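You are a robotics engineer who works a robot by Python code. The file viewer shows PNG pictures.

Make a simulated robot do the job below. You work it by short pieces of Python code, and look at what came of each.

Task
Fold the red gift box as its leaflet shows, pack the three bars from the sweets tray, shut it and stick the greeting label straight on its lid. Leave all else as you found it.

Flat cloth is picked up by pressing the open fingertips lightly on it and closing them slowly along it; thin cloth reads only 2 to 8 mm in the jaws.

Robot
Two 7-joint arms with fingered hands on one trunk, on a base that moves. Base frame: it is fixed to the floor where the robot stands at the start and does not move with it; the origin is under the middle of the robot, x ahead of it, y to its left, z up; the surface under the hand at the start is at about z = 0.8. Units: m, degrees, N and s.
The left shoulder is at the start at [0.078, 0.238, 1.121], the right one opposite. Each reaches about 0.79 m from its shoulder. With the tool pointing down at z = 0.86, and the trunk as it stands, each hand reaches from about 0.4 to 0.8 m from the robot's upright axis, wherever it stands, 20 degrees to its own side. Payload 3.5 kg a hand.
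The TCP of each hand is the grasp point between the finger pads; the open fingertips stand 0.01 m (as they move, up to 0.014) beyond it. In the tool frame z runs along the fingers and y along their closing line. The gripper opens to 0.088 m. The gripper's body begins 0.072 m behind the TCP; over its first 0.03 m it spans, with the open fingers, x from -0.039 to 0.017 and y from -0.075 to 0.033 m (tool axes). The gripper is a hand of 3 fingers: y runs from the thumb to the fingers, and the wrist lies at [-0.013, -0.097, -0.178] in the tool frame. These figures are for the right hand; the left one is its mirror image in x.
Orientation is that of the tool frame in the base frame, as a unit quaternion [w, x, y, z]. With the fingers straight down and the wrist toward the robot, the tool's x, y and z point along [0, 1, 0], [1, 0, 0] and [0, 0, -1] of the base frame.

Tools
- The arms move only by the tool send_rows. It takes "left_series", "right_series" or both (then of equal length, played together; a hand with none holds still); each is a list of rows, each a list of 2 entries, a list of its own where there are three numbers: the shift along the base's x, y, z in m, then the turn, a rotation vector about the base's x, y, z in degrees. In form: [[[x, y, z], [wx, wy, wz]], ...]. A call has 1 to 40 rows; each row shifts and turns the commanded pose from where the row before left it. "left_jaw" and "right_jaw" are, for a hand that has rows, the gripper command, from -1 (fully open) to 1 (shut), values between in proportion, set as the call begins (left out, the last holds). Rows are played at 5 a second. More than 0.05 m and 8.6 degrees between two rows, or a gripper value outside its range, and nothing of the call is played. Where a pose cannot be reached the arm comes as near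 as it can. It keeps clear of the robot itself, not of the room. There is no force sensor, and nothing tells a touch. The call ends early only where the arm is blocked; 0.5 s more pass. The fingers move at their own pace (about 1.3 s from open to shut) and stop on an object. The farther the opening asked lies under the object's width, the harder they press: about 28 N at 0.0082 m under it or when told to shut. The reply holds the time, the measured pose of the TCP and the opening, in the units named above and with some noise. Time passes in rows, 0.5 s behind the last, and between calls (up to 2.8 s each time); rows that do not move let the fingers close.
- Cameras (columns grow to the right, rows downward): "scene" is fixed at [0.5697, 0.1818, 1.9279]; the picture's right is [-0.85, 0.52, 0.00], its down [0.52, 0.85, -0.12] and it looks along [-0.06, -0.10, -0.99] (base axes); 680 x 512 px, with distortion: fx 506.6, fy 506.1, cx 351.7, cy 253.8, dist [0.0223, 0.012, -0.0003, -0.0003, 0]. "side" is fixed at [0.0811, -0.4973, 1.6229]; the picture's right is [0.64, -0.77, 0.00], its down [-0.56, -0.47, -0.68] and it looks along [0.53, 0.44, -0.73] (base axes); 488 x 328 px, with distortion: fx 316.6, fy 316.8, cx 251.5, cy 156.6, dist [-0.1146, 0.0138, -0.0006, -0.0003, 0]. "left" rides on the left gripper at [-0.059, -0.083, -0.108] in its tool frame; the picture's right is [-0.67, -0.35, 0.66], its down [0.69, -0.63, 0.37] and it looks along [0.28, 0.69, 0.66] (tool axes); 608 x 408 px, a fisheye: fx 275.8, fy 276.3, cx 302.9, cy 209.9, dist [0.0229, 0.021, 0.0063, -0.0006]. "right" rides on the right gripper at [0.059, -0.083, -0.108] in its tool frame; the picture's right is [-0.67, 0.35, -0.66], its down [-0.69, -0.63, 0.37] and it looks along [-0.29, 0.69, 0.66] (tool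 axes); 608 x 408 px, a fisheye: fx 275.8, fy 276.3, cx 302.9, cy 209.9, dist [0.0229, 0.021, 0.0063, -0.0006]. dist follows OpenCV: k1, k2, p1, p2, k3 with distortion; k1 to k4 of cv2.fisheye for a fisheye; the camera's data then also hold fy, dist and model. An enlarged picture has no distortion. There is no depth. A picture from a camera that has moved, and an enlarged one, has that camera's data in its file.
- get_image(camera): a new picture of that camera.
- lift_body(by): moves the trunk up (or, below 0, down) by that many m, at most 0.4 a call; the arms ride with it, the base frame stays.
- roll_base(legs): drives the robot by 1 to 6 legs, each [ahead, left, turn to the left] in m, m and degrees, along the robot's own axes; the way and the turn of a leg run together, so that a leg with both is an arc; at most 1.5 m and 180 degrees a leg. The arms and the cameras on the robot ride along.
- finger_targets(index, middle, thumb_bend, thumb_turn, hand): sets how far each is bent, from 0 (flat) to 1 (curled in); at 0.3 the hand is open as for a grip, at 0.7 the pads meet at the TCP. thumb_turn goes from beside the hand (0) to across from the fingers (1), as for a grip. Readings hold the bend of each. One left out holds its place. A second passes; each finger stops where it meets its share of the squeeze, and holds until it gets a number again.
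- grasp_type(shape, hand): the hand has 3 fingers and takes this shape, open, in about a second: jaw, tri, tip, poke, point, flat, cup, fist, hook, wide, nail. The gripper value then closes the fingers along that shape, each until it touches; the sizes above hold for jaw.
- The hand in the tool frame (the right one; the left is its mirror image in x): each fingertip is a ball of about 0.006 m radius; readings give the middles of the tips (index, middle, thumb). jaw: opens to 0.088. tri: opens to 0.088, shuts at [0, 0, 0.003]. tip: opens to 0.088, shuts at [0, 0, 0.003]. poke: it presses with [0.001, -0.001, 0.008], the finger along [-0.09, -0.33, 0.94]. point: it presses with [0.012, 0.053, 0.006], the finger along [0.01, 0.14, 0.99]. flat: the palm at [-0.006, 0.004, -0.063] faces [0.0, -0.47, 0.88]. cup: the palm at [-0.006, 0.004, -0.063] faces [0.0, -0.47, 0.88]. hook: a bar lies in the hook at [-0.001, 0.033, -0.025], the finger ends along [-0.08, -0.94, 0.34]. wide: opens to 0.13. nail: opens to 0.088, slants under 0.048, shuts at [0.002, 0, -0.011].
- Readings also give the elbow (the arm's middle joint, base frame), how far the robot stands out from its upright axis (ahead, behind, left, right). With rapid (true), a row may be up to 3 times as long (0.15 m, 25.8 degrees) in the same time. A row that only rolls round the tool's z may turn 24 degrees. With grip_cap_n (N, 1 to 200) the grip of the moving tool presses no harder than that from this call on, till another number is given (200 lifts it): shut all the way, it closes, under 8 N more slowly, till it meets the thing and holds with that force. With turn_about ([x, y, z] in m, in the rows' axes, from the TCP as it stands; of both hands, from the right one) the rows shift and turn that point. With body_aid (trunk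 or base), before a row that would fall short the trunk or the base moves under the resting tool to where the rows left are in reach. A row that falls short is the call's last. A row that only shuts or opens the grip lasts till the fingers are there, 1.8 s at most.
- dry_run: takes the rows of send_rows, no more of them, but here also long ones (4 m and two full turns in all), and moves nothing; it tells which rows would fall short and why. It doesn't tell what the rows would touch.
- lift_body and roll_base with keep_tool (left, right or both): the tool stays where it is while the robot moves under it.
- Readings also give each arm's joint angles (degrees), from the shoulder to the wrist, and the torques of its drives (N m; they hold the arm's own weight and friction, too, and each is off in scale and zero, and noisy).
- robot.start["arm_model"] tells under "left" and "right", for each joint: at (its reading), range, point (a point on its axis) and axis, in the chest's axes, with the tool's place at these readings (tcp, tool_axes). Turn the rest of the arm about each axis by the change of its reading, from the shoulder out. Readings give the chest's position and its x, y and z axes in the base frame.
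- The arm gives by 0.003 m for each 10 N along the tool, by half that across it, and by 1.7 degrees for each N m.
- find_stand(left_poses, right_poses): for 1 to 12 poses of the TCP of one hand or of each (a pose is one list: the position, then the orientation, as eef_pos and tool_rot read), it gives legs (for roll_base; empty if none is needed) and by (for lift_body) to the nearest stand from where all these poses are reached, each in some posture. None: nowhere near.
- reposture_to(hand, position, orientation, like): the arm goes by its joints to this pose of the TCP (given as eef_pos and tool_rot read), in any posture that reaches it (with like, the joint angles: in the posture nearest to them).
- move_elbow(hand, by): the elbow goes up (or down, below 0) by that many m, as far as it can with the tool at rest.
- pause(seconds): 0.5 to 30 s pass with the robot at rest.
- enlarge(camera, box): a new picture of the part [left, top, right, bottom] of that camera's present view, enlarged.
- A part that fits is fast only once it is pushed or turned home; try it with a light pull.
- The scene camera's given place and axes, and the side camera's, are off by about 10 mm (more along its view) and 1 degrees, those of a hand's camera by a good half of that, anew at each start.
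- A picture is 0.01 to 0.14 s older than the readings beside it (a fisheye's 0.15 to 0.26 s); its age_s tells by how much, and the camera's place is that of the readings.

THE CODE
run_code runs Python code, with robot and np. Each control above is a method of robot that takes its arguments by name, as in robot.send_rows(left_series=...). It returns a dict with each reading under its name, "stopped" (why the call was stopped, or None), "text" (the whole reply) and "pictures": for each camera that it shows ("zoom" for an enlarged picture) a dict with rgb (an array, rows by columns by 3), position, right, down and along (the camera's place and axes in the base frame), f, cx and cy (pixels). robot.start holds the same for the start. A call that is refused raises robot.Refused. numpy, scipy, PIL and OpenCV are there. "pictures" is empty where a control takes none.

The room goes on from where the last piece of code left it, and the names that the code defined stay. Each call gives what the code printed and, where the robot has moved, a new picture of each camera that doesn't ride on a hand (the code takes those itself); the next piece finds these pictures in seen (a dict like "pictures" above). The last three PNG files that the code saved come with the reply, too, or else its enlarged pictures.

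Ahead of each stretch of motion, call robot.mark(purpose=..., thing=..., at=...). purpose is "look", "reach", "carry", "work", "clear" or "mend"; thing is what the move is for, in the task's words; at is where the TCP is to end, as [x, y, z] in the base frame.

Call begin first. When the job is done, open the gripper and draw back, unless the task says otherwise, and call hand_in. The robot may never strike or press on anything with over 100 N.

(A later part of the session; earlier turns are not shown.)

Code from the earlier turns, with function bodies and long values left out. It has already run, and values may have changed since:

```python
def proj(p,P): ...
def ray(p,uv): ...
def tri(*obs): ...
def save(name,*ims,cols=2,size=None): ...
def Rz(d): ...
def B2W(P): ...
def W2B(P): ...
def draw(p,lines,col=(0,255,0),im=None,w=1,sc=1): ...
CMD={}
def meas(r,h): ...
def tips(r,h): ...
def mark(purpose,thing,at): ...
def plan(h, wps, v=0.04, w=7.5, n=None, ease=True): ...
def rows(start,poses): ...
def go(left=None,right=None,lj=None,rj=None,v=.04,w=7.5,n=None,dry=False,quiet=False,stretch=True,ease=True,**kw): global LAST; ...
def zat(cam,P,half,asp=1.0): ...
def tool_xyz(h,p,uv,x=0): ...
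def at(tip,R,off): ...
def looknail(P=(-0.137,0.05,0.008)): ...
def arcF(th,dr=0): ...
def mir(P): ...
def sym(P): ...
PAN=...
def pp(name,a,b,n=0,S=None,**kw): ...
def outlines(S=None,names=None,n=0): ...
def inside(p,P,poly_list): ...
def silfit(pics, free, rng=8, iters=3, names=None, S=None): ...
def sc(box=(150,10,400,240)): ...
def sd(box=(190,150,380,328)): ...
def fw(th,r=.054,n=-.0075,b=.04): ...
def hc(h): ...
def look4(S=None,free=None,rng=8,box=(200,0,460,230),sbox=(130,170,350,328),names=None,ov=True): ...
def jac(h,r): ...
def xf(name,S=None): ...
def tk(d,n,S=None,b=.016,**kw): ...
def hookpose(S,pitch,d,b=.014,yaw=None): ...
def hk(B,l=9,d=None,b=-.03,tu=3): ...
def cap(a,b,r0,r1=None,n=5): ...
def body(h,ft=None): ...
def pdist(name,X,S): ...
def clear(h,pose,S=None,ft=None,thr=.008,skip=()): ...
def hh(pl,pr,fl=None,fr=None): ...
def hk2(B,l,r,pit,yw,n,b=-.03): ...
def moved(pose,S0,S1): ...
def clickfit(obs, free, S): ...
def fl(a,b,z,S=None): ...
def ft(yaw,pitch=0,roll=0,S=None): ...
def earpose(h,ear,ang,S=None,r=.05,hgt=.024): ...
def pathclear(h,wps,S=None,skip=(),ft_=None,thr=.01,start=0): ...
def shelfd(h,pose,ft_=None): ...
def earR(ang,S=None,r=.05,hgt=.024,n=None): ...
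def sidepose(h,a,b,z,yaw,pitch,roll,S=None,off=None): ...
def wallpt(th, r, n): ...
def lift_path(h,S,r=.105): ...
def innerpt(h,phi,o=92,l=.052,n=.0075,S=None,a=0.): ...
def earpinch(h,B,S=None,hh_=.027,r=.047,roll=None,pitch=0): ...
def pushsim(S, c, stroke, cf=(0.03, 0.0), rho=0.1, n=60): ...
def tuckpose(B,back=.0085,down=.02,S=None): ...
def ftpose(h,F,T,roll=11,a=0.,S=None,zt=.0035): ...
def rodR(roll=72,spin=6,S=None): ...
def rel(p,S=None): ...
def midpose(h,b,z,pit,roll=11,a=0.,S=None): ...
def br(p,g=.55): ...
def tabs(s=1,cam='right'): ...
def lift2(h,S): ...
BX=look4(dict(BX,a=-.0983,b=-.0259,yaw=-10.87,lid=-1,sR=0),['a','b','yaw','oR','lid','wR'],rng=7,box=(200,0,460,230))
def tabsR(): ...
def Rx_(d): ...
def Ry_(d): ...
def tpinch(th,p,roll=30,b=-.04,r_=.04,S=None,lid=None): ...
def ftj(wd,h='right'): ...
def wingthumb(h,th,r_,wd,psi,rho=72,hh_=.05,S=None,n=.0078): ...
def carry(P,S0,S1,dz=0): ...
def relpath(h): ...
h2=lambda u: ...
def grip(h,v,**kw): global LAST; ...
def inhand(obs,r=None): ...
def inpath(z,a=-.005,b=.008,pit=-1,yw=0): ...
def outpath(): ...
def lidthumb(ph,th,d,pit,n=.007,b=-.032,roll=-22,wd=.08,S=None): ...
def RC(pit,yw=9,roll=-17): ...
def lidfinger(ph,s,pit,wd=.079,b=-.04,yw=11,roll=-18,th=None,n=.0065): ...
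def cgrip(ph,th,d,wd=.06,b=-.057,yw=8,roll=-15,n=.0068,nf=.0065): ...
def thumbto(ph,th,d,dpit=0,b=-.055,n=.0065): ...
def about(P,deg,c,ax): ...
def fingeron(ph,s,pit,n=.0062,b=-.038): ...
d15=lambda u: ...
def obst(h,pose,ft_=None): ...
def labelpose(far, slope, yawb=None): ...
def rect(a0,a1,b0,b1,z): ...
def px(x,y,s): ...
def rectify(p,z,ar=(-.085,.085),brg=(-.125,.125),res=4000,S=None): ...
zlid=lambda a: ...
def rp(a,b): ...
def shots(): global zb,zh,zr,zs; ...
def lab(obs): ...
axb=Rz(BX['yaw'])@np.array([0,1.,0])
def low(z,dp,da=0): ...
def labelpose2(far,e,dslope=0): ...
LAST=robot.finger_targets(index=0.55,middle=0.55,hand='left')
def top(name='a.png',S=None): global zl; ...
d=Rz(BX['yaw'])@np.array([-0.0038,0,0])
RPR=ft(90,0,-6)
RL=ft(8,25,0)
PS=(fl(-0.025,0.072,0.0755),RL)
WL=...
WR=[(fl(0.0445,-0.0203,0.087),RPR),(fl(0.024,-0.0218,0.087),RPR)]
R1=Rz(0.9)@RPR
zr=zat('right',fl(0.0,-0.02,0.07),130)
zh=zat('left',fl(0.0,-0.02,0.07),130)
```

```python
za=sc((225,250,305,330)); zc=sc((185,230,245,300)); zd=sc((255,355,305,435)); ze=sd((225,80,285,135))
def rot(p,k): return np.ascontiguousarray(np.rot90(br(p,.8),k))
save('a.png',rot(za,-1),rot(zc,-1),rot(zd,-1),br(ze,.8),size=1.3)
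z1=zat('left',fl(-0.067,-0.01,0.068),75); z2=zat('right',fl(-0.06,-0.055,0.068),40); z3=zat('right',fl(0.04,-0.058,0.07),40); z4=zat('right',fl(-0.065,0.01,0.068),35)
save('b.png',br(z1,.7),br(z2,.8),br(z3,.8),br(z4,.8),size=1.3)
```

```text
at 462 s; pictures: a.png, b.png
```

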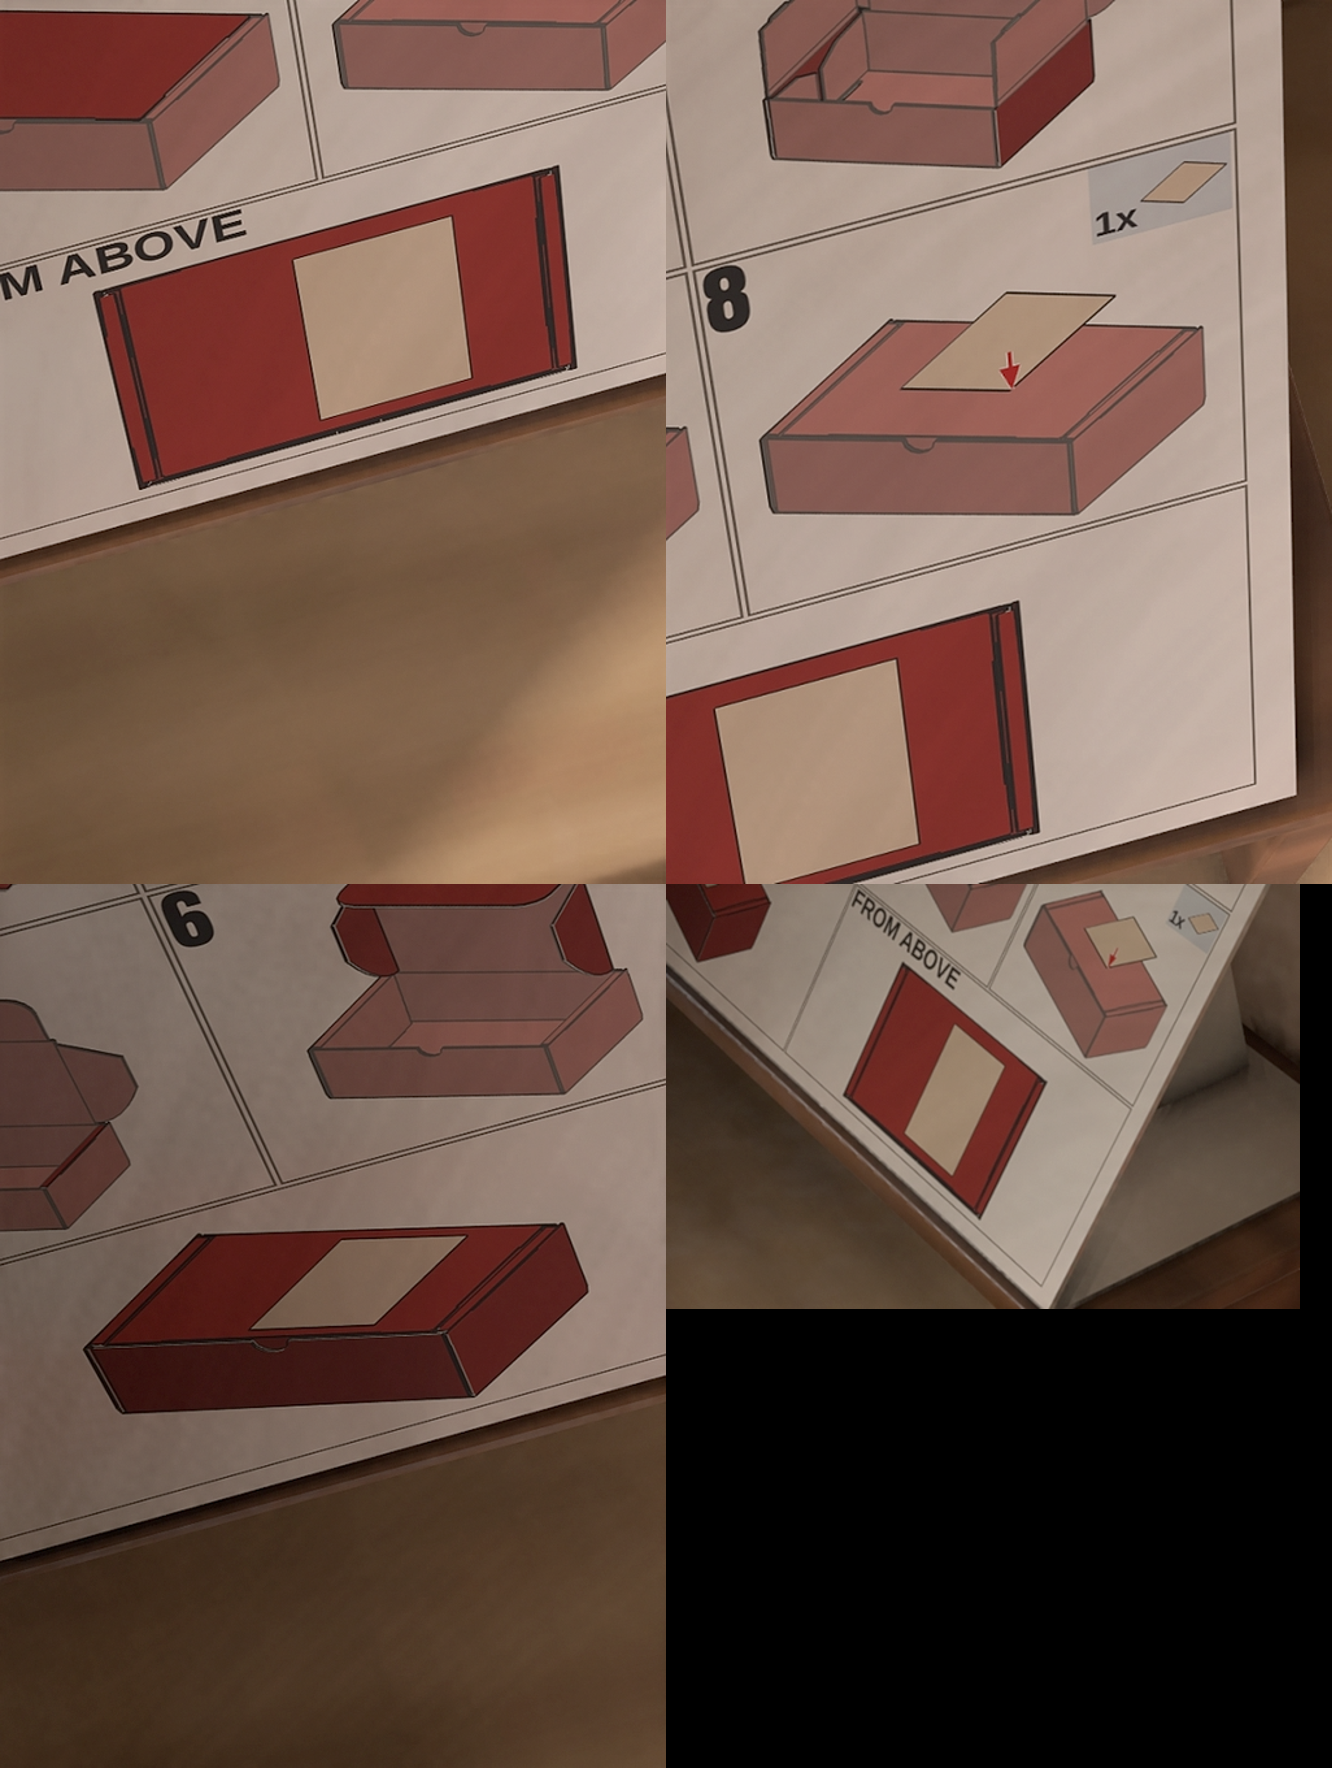

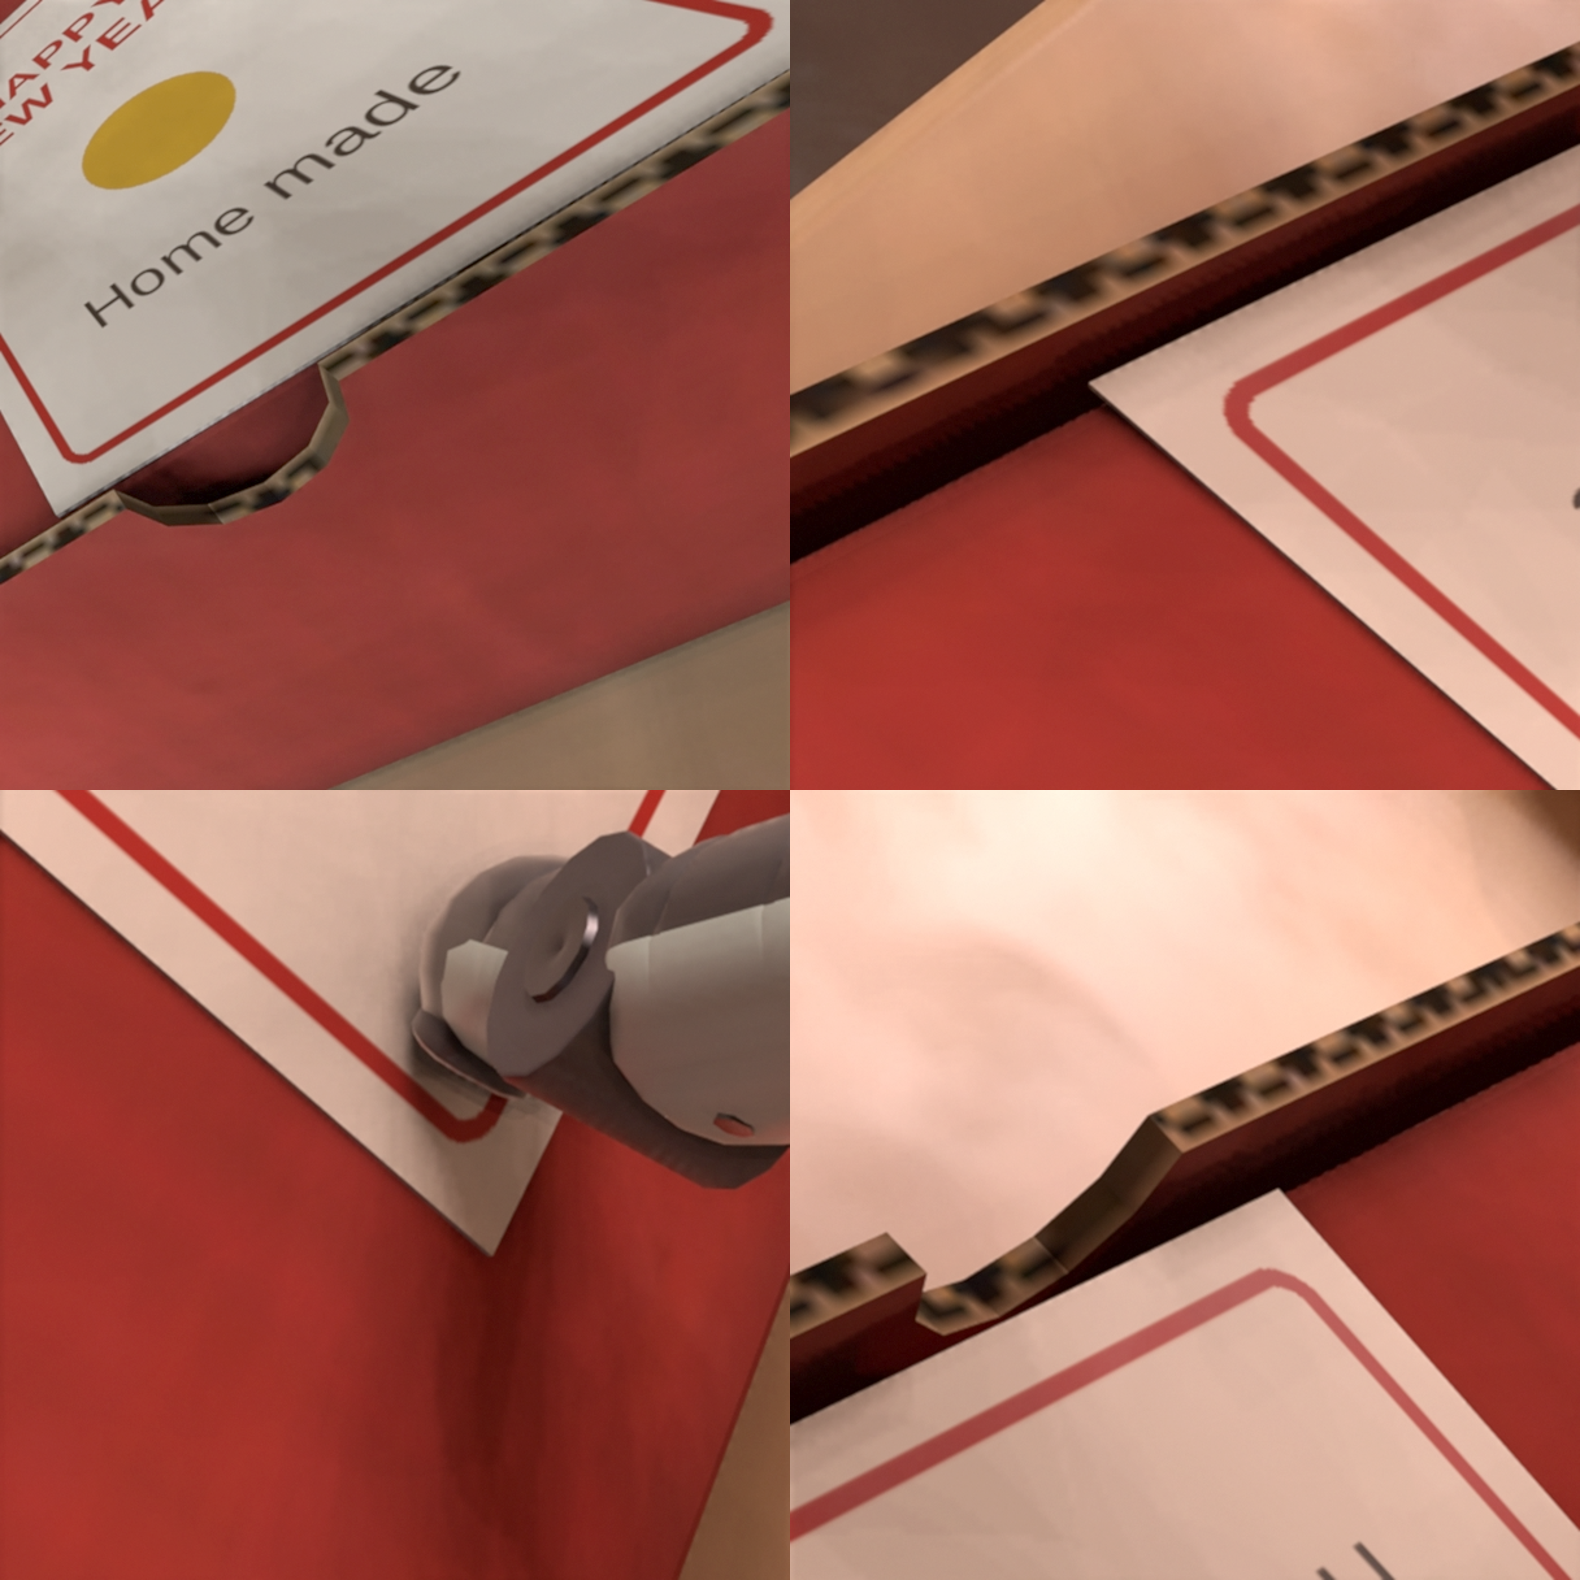

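```python
def onplane_a(p,uv,a):
    v=ray(p,uv)[0]; o=rel(W2B(p['position'])); d=rel(W2B(p['position']+v))-o; return o+d*(a-o[0])/d[0]
# notch outline (outer face), left camera
for nm,u in (('R top',(336,378)),('R mid',(349,418)),('R low',(334,458)),('low2',(280,503)),('bottom',(222,524)),('L low',(162,526)),('L mid',(126,512)),('wall top L',(0,583)),('wall top R',(600,212))):
    print(nm,onplane_a(z1,px(*u,1.3),-0.0737).round(4))
# label corners and notch corners from both hand cameras and the scene camera
zh=zat('left',fl(0.0,-0.02,0.07),130); zr=zat('right',fl(0.0,-0.02,0.07),130)
X,e=tri((z1,px(58,517,1.3)),(z4,px(1278-790,1188-790,1.3))); print('NL',rel(W2B(X)).round(4),np.round(e,4))
X,e=tri((z1,px(321,364,1.3)),(z4,px(926-790,1274-790,1.3))); print('notch R inner top',rel(W2B(X)).round(4),np.round(e,4))
X,e=tri((z1,px(113,490,1.3)),(z4,px(1183-790,1152-790,1.3))); print('notch L inner top',rel(W2B(X)).round(4),np.round(e,4))
X,e=tri((z1,px(222,524,1.3)),(z4,px(1036-790,1236-790,1.3))); print('notch low?',rel(W2B(X)).round(4),np.round(e,4))
print(PAN['F'],PAN['tuck'])
```

```text
R top [-0.0737 -0.011   0.0737]
R mid [-0.0737 -0.0097  0.0688]
R low [-0.0737 -0.0066  0.0653]
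low2 [-0.0737 -0.0005  0.0636]
bottom [-0.0737  0.0047  0.065 ]
L low [-0.0737  0.0088  0.0689]
L mid [-0.0737  0.0101  0.073 ]
wall top L [-0.0737  0.0246  0.0736]
wall top R [-0.0737 -0.032   0.0743]
NL [-0.0655  0.0171  0.0678] [0.0006 0.0006]
notch R inner top [-0.0689 -0.0119  0.0702] [0.0007 0.0007]
notch L inner top [-0.069   0.0099  0.0705] [0.0007 0.0007]
notch low? [-0.0711  0.0045  0.0609] [0.0007 0.0007]
('floor', (-0.0688, 0), (0, 1), [(-0.1266, 0), (-0.1285, 0.006), (-0.132, 0.009), (-0.1368, 0.0105), (-0.1368, 0.1056), (-0.0688, 0.1056), (-0.0688, -0.1056), (-0.1368, -0.1056), (-0.1368, -0.0105), (-0.132, -0.009), (-0.1285, -0.006), (-0.1266, 0)]) ('lid', (0.2718, 0), (0, -1), [(0.2718, 0.0928), (0.314, 0.0928), (0.324, 0.09), (0.331, 0.083), (0.3336, 0.073), (0.3336, -0.073), (0.331, -0.083), (0.324, -0.09), (0.314, -0.0928), (0.2718, -0.0928)])
at 462 s; pictures: 1707_zoom.png, 1709_zoom.png
```

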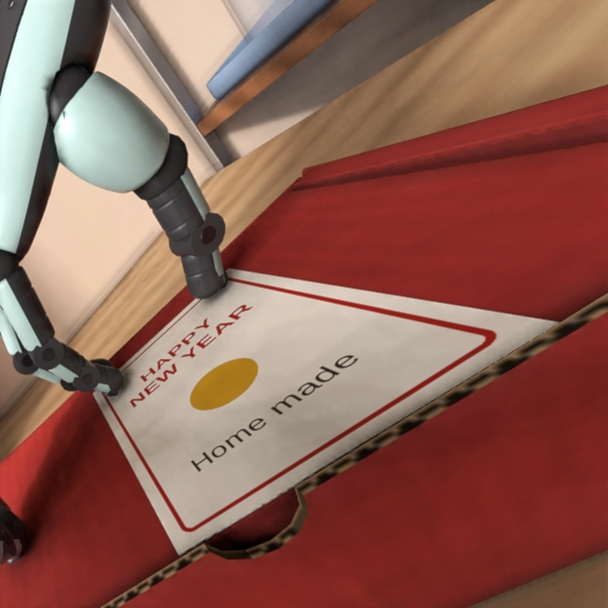

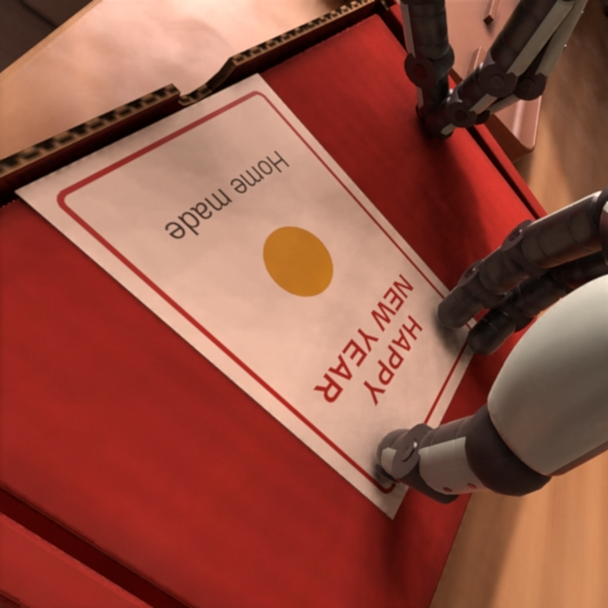

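```python
WO=0.032; LJ=1-2*WO/0.088; TH=ftj(WO,'left')[2]
def thumbat(a,b,z,pitch,yaw=5,off=None): return at(fl(a,b,z),ft(yaw,pitch,0),TH if off is None else off)
def arc(phi,d,dp,b=-0.0007):
    Lr=0.1136-d; E=np.array([0.0467-Lr*np.cos(np.radians(phi)),0.069+Lr*np.sin(np.radians(phi))]); n=np.radians(10+dp)
    c=E-0.0072*np.array([np.cos(n),np.sin(n)]); return thumbat(c[0],b,c[1],55+dp)
PN=thumbat(-0.081,-0.0007,0.0675,55)
RH=(fl(0.0605,-0.0215,0.0785),RPR)
WL=[(fl(-0.03,0.069,0.092),RL,.015),thumbat(-0.083,0.015,0.095,47),thumbat(-0.088,-0.0007,0.072,55),PN+(.006,)]
pathclear('left',WL,ft_=ftj(WO,'left'),thr=.008,start=2)
for P in (PN,arc(15,.003,8),arc(30,.003,18),arc(42,.003,25)): print(rel(P[0]).round(3),hh(P,RH,fl=ftj(WO,'left')),obst('left',P),clear('left',P,ft=ftj(WO,'left')))
go(left=WL+[arc(15,.003,8),arc(30,.003,18),arc(42,.003,25)],dry=True)
go(right=[(fl(0.038,-0.021,0.086),RPR),(fl(0.0605,-0.0215,0.086),RPR),RH],dry=True)
```

```text
left 16 steps: thumb-lid:5@2 thumb-F:5@15
[-0.07   0.     0.087] (np.float64(0.087), 'f0-f0') {} thumb-F:5
[-0.059  0.     0.116] (np.float64(0.074), 'f0-f0') {} 
[-0.051 -0.     0.143] (np.float64(0.07), 'f0-palm') {} 
[-0.04  -0.001  0.161] (np.float64(0.065), 'f0-palm') {} 
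12 rows: every row is in reach
1 rows: every row is in reach
at 462 s; pictures: scene, side
```

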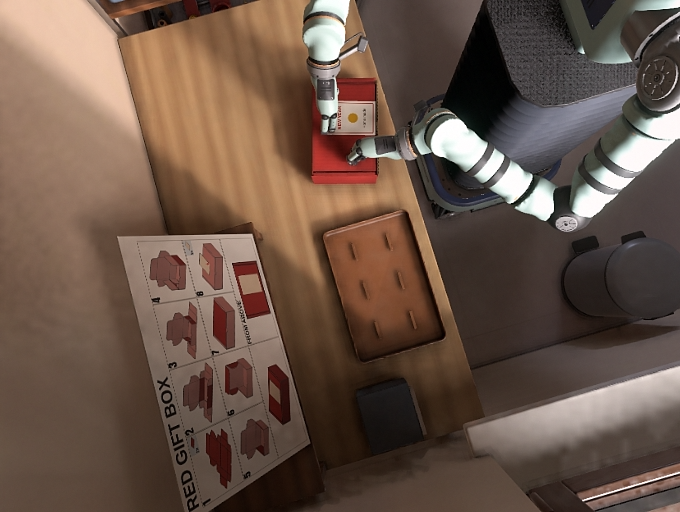

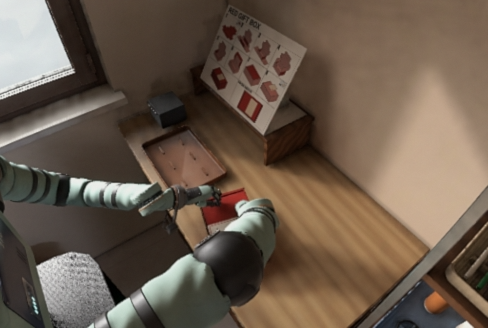

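```python
mark('mend','greeting label',PN[0])
go(left=[WL[0]],right=[(fl(0.037,-0.021,0.088),RPR)],v=.01,quiet=True)
go(left=WL[1:],right=[(fl(0.0605,-0.0215,0.088),RPR),RH+(.003,)],lj=LJ,rj=0.41)
print([rel(t).round(4) for t in tips(LAST,'left')],[rel(t).round(4) for t in tips(LAST,'right')])
def shots2(P=None,hl=70,hr=60):
    global zh,zr,zh2,zr2
    P=tips(LAST,'left')[2] if P is None else P
    top(); zh=zat('left',P,hl); zr=zat('right',P,hr); zh2=zat('left',fl(-0.01,-0.02,0.08),150); zr2=zat('right',fl(-0.01,-0.02,0.08),140)
    save('b.png',br(zh,.7),br(zr,.8),br(zh2,.7),br(zr2,.8),size=1.3)
shots2()
```

```text
t 465.4 stopped None
  left p [-0.129   0.0869  0.0859] err mm [ 0.7  1.6 -0.8] deg [0.  0.1 0.5] w 0.0327 bend [0.56, 0.56, 0.55, 1.0] 
    tips [[-0.1153, 0.0794, 0.1023], [-0.1121, 0.0939, 0.1021], [-0.1404, 0.0892, 0.0664]] 
    q [-2.1, 13.2, -37.4, 107.8, 92.8, 32.7, -104.5] tq [3.66, -0.62, 1.27, 5.09, -0.19, -0.13, 0.05] elbow [-0.55  0.31  0.11]
  right p [-0.0098  0.0275  0.0798] err mm [ 0.4 -1.1  1.3] deg [ 0.1  0.2 -0.4] w 0.0263 bend [0.59, 0.58, 0.58, 1.0] 
    tips [[-0.0095, 0.0475, 0.0764], [0.0045, 0.0436, 0.0781], [-0.0153, 0.009, 0.0773]] 
    q [102.2, 18.9, -134.2, 64.0, 10.9, 20.7, 86.2] tq [8.65, 1.45, 2.11, 0.05, -0.28, -0.2, -0.21] elbow [-0.22 -0.19  0.45]
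[array([-0.0545, -0.0014,  0.1023]), array([-0.0554,  0.0134,  0.1021]), array([-0.0813,  0.0011,  0.0664])] [array([ 0.0559, -0.0031,  0.0764]), array([ 0.0704, -0.003 ,  0.0781]), array([ 0.0609, -0.0417,  0.0773])]
at 465 s; pictures: scene, side, a.png, b.png
```

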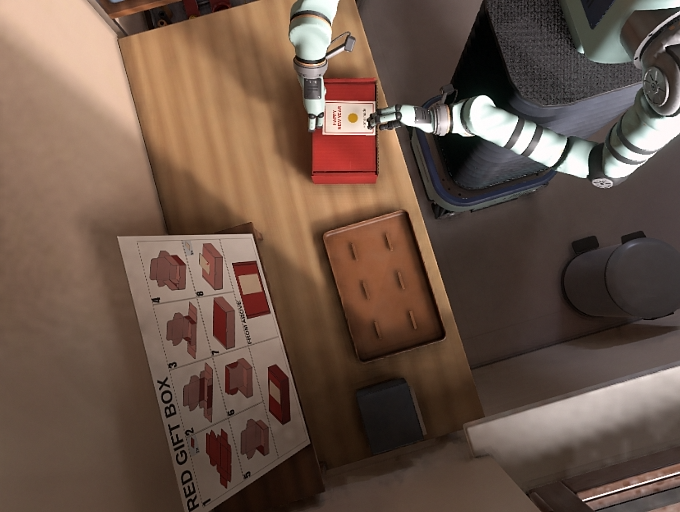

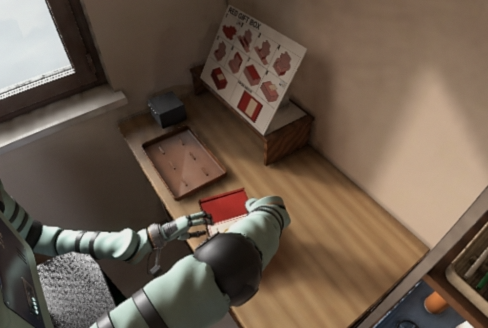

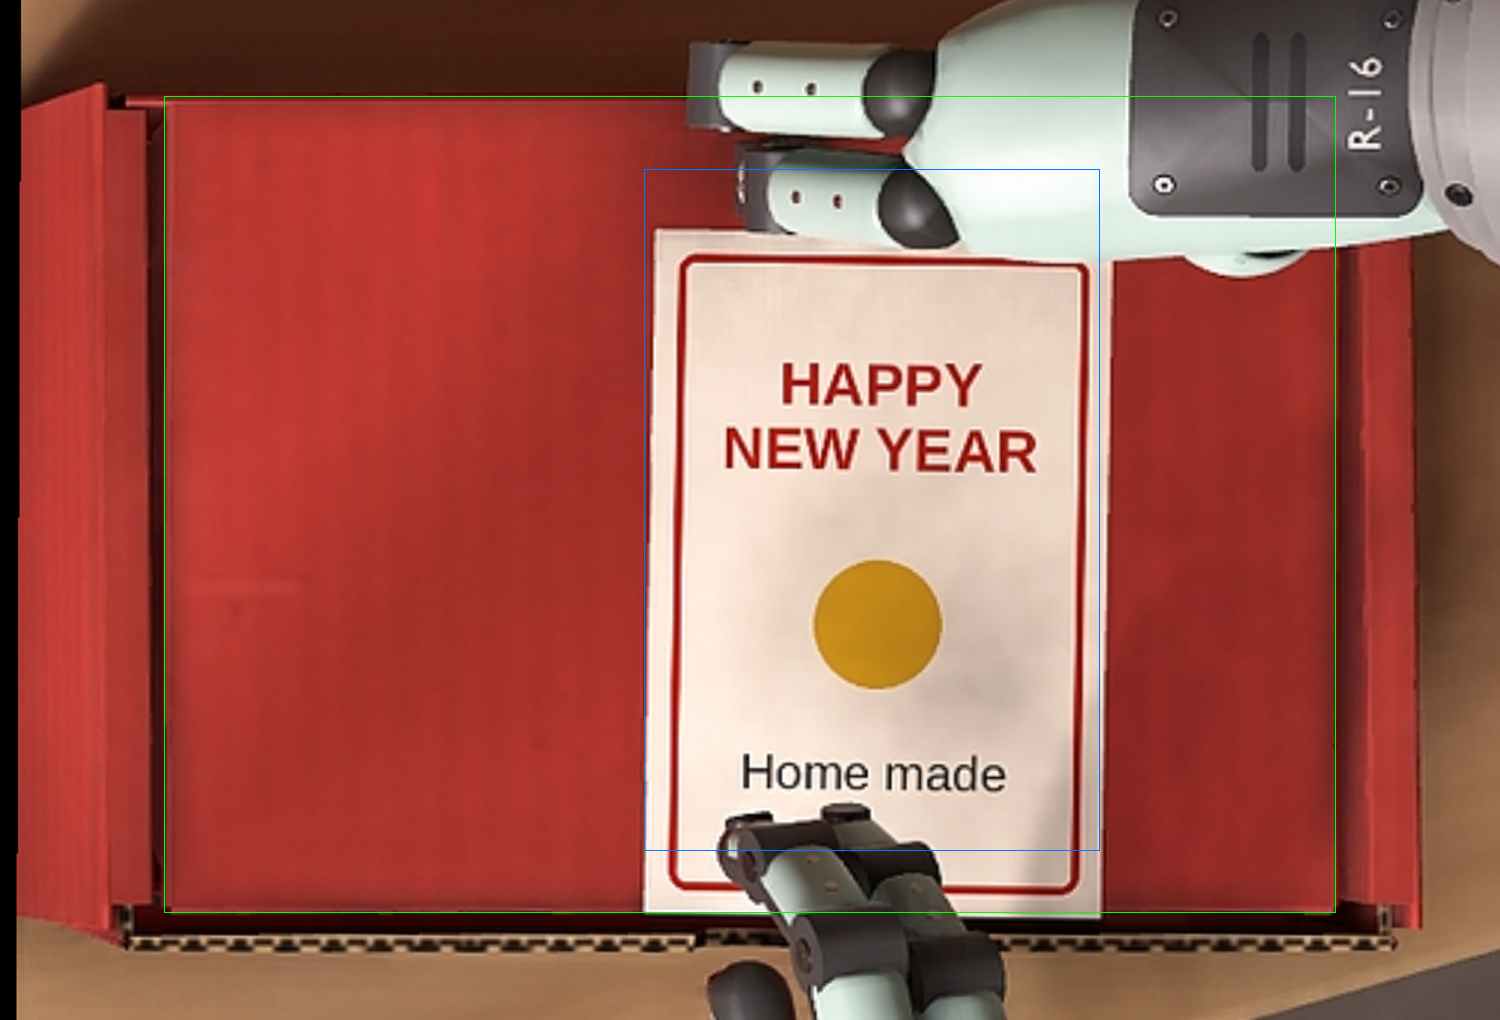

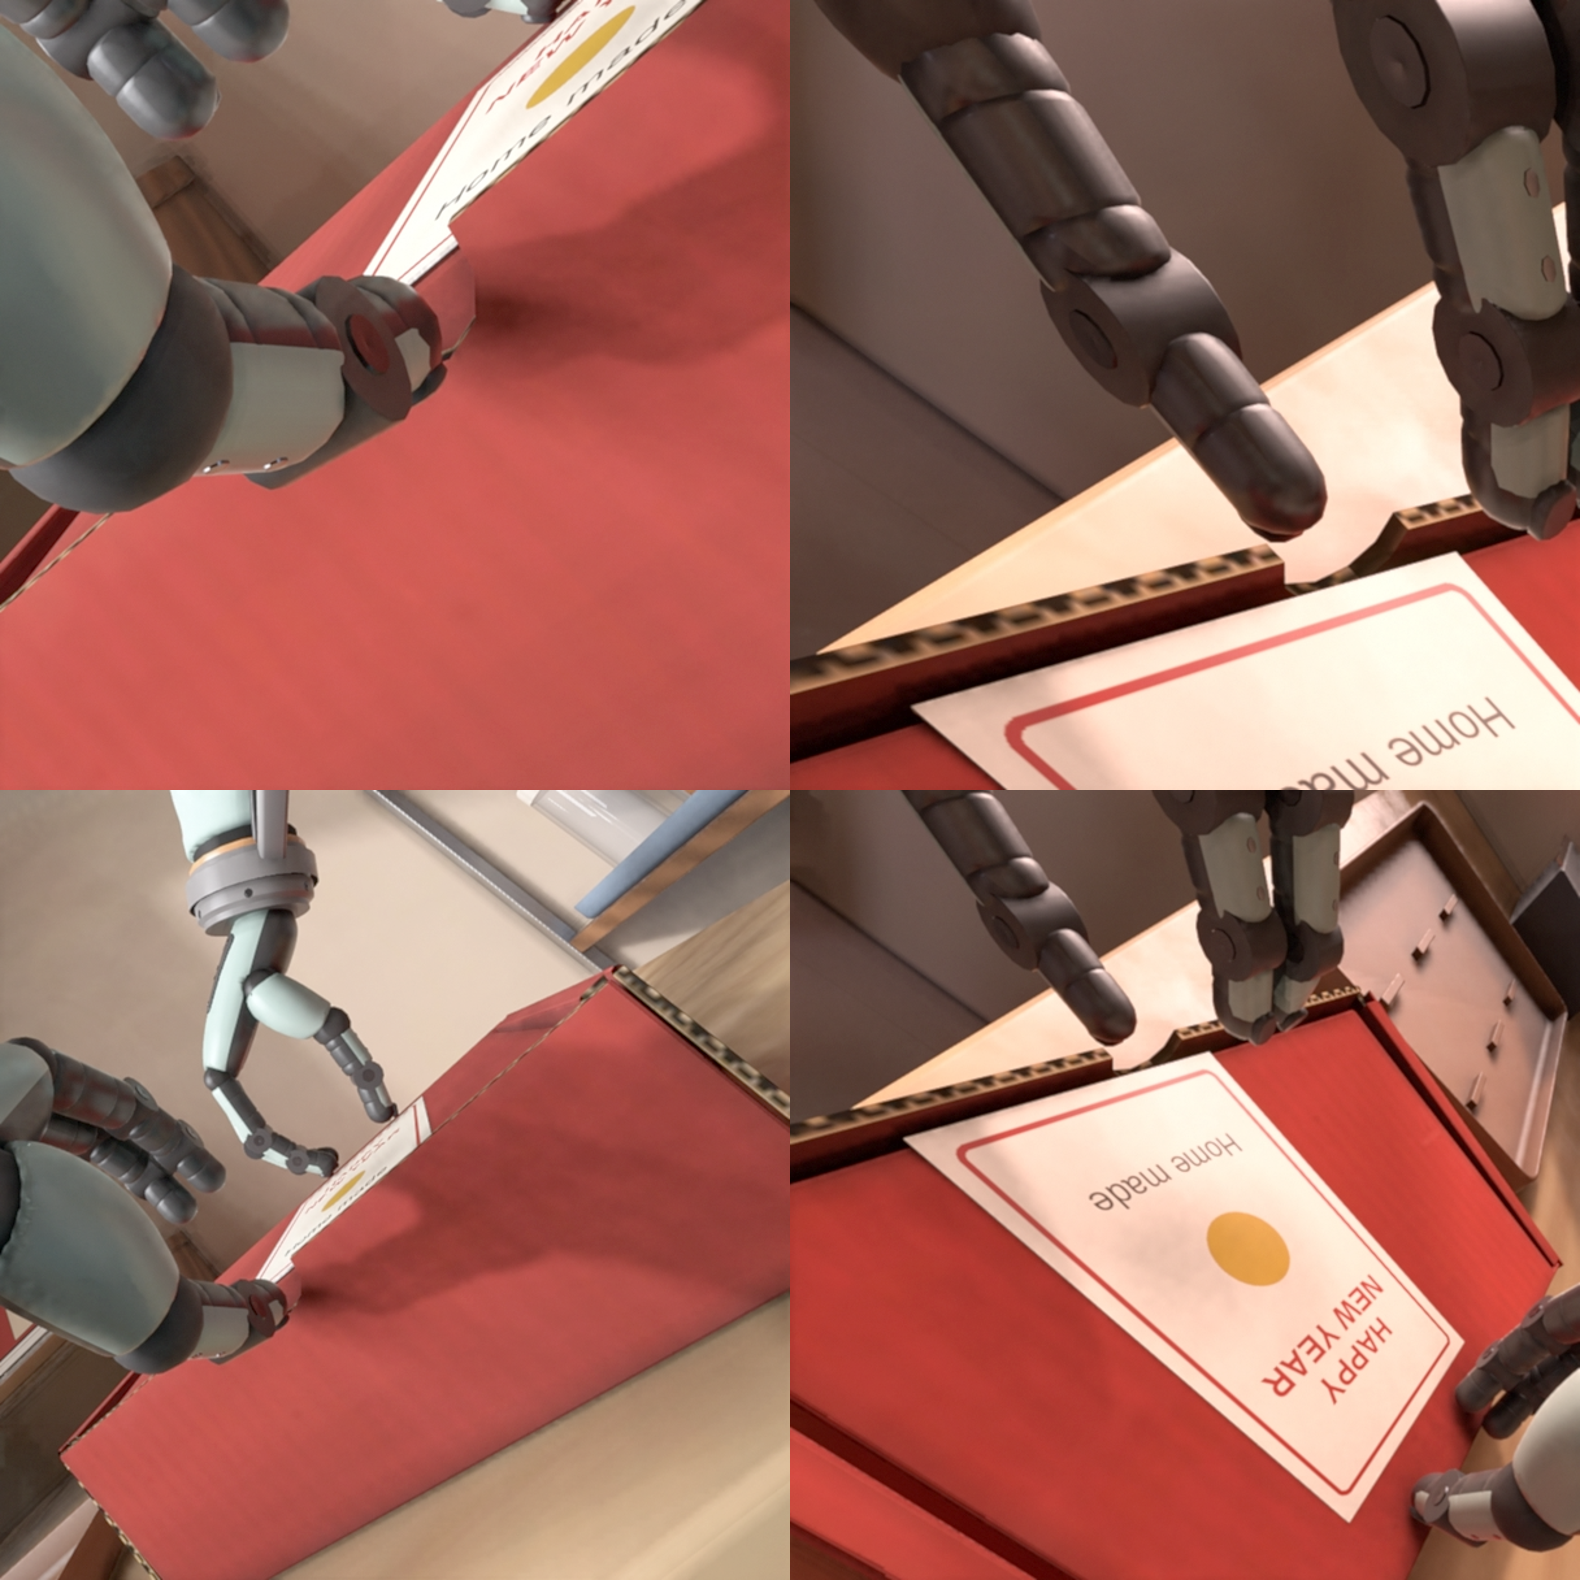

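```python
T=tips(LAST,'left')[2]
for nm,p,off in(('left',zh,0),('right',zr,790)): print(nm,proj(p,B2W(T))*1.3+[off,0])
for nm,u,a in (('label edge',(455,246),-0.0672),('label edge',(420,274),-0.0672),('lid edge',(458,252),-0.0672),('notch R top outer',(450,222),-0.0735),('notch mid',(475,280),-0.0735),('notch low',(466,343),-0.0735)):
    print(nm,onplane_a(zh,px(*u,1.3),a).round(4))
X,e=tri((zh,px(450,222,1.3)),(zr,px(1270-790,544,1.3))); print('notch R outer top',rel(W2B(X)).round(4),np.round(e,4))
zq=zat('left',fl(-0.07,-0.003,0.066),28); 
im=draw(zq,[[fl(-0.0672,-0.02,z),fl(-0.0672,0.02,z)] for z in(0.066,0.068,0.070)]+[[T+0.006*np.array([np.cos(t),0,np.sin(t)]) for t in np.linspace(0,6.29,20)]],sc=1.5); im.save('a.png')
```

```text
left [371.0533 349.9696]
right [1281.9139  487.693 ]
label edge [-0.0672 -0.0075  0.0669]
label edge [-0.0672 -0.0021  0.067 ]
lid edge [-0.0672 -0.0073  0.0662]
notch R top outer [-0.0735 -0.0118  0.07  ]
notch mid [-0.0735 -0.0093  0.0639]
notch low [-0.0735 -0.0036  0.0595]
notch R outer top [-0.0725 -0.0111  0.0701] [0.0003 0.0003]
at 465 s; pictures: a.png
```

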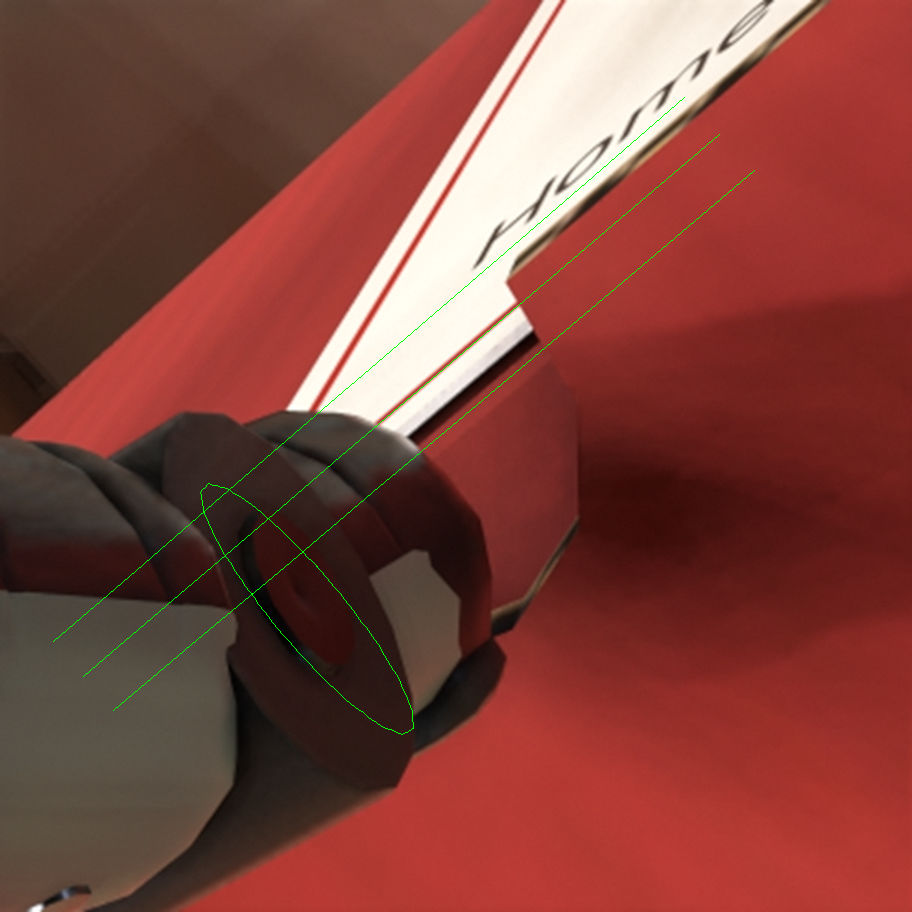

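```python
TH=np.array(LAST['left_fingertips'][2]); print(TH)
W=[thumbat(-0.0745,-0.0012,0.0672,55)+(.004,),thumbat(-0.0725,-0.0012,0.0675,55)+(.001,),thumbat(-0.0715,-0.0012,0.0705,56)+(.0015,),thumbat(-0.0700,-0.0012,0.0750,57)+(.002,)]
mark('mend','greeting label',W[-1][0])
go(left=W,right=[(fl(0.0605,-0.0215,0.0775),RPR)],stretch=False)
print([rel(t).round(4) for t in tips(LAST,'left')]); shots2()
```

```text
[ 0.0002 -0.0226  0.0018]
t 467.9 stopped None
  left p [-0.1189  0.0819  0.0938] err mm [ 0.6  0.3 -1.1] deg [-0.1  0.1  0.3] w 0.0336 bend [0.56, 0.56, 0.54, 1.0] 
    tips [[-0.1058, 0.0745, 0.1108], [-0.1025, 0.089, 0.1105], [-0.1291, 0.0837, 0.0723]] 
    q [-0.3, 12.4, -37.2, 106.1, 89.6, 32.6, -101.3] tq [4.82, -1.56, 1.96, 5.55, -0.31, -0.01, -0.01] elbow [-0.54  0.31  0.11]
  right p [-0.0082  0.0265  0.0805] err mm [ 2.  -2.1  3. ] deg [ 0.3  0.2 -0.2] w 0.0258 bend [0.57, 0.58, 0.59, 1.0] 
    tips [[-0.0071, 0.047, 0.0776], [0.006, 0.0427, 0.0789], [-0.0136, 0.0082, 0.0773]] 
    q [101.9, 18.8, -134.1, 63.3, 10.8, 21.1, 85.9] tq [6.78, 1.45, 0.65, 0.55, -0.52, -0.29, -0.26] elbow [-0.22 -0.19  0.45]
[array([-0.044 , -0.0035,  0.1108]), array([-0.0449,  0.0114,  0.1105]), array([-0.0689, -0.001 ,  0.0723])]
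at 468 s; pictures: scene, side, a.png, b.png
```

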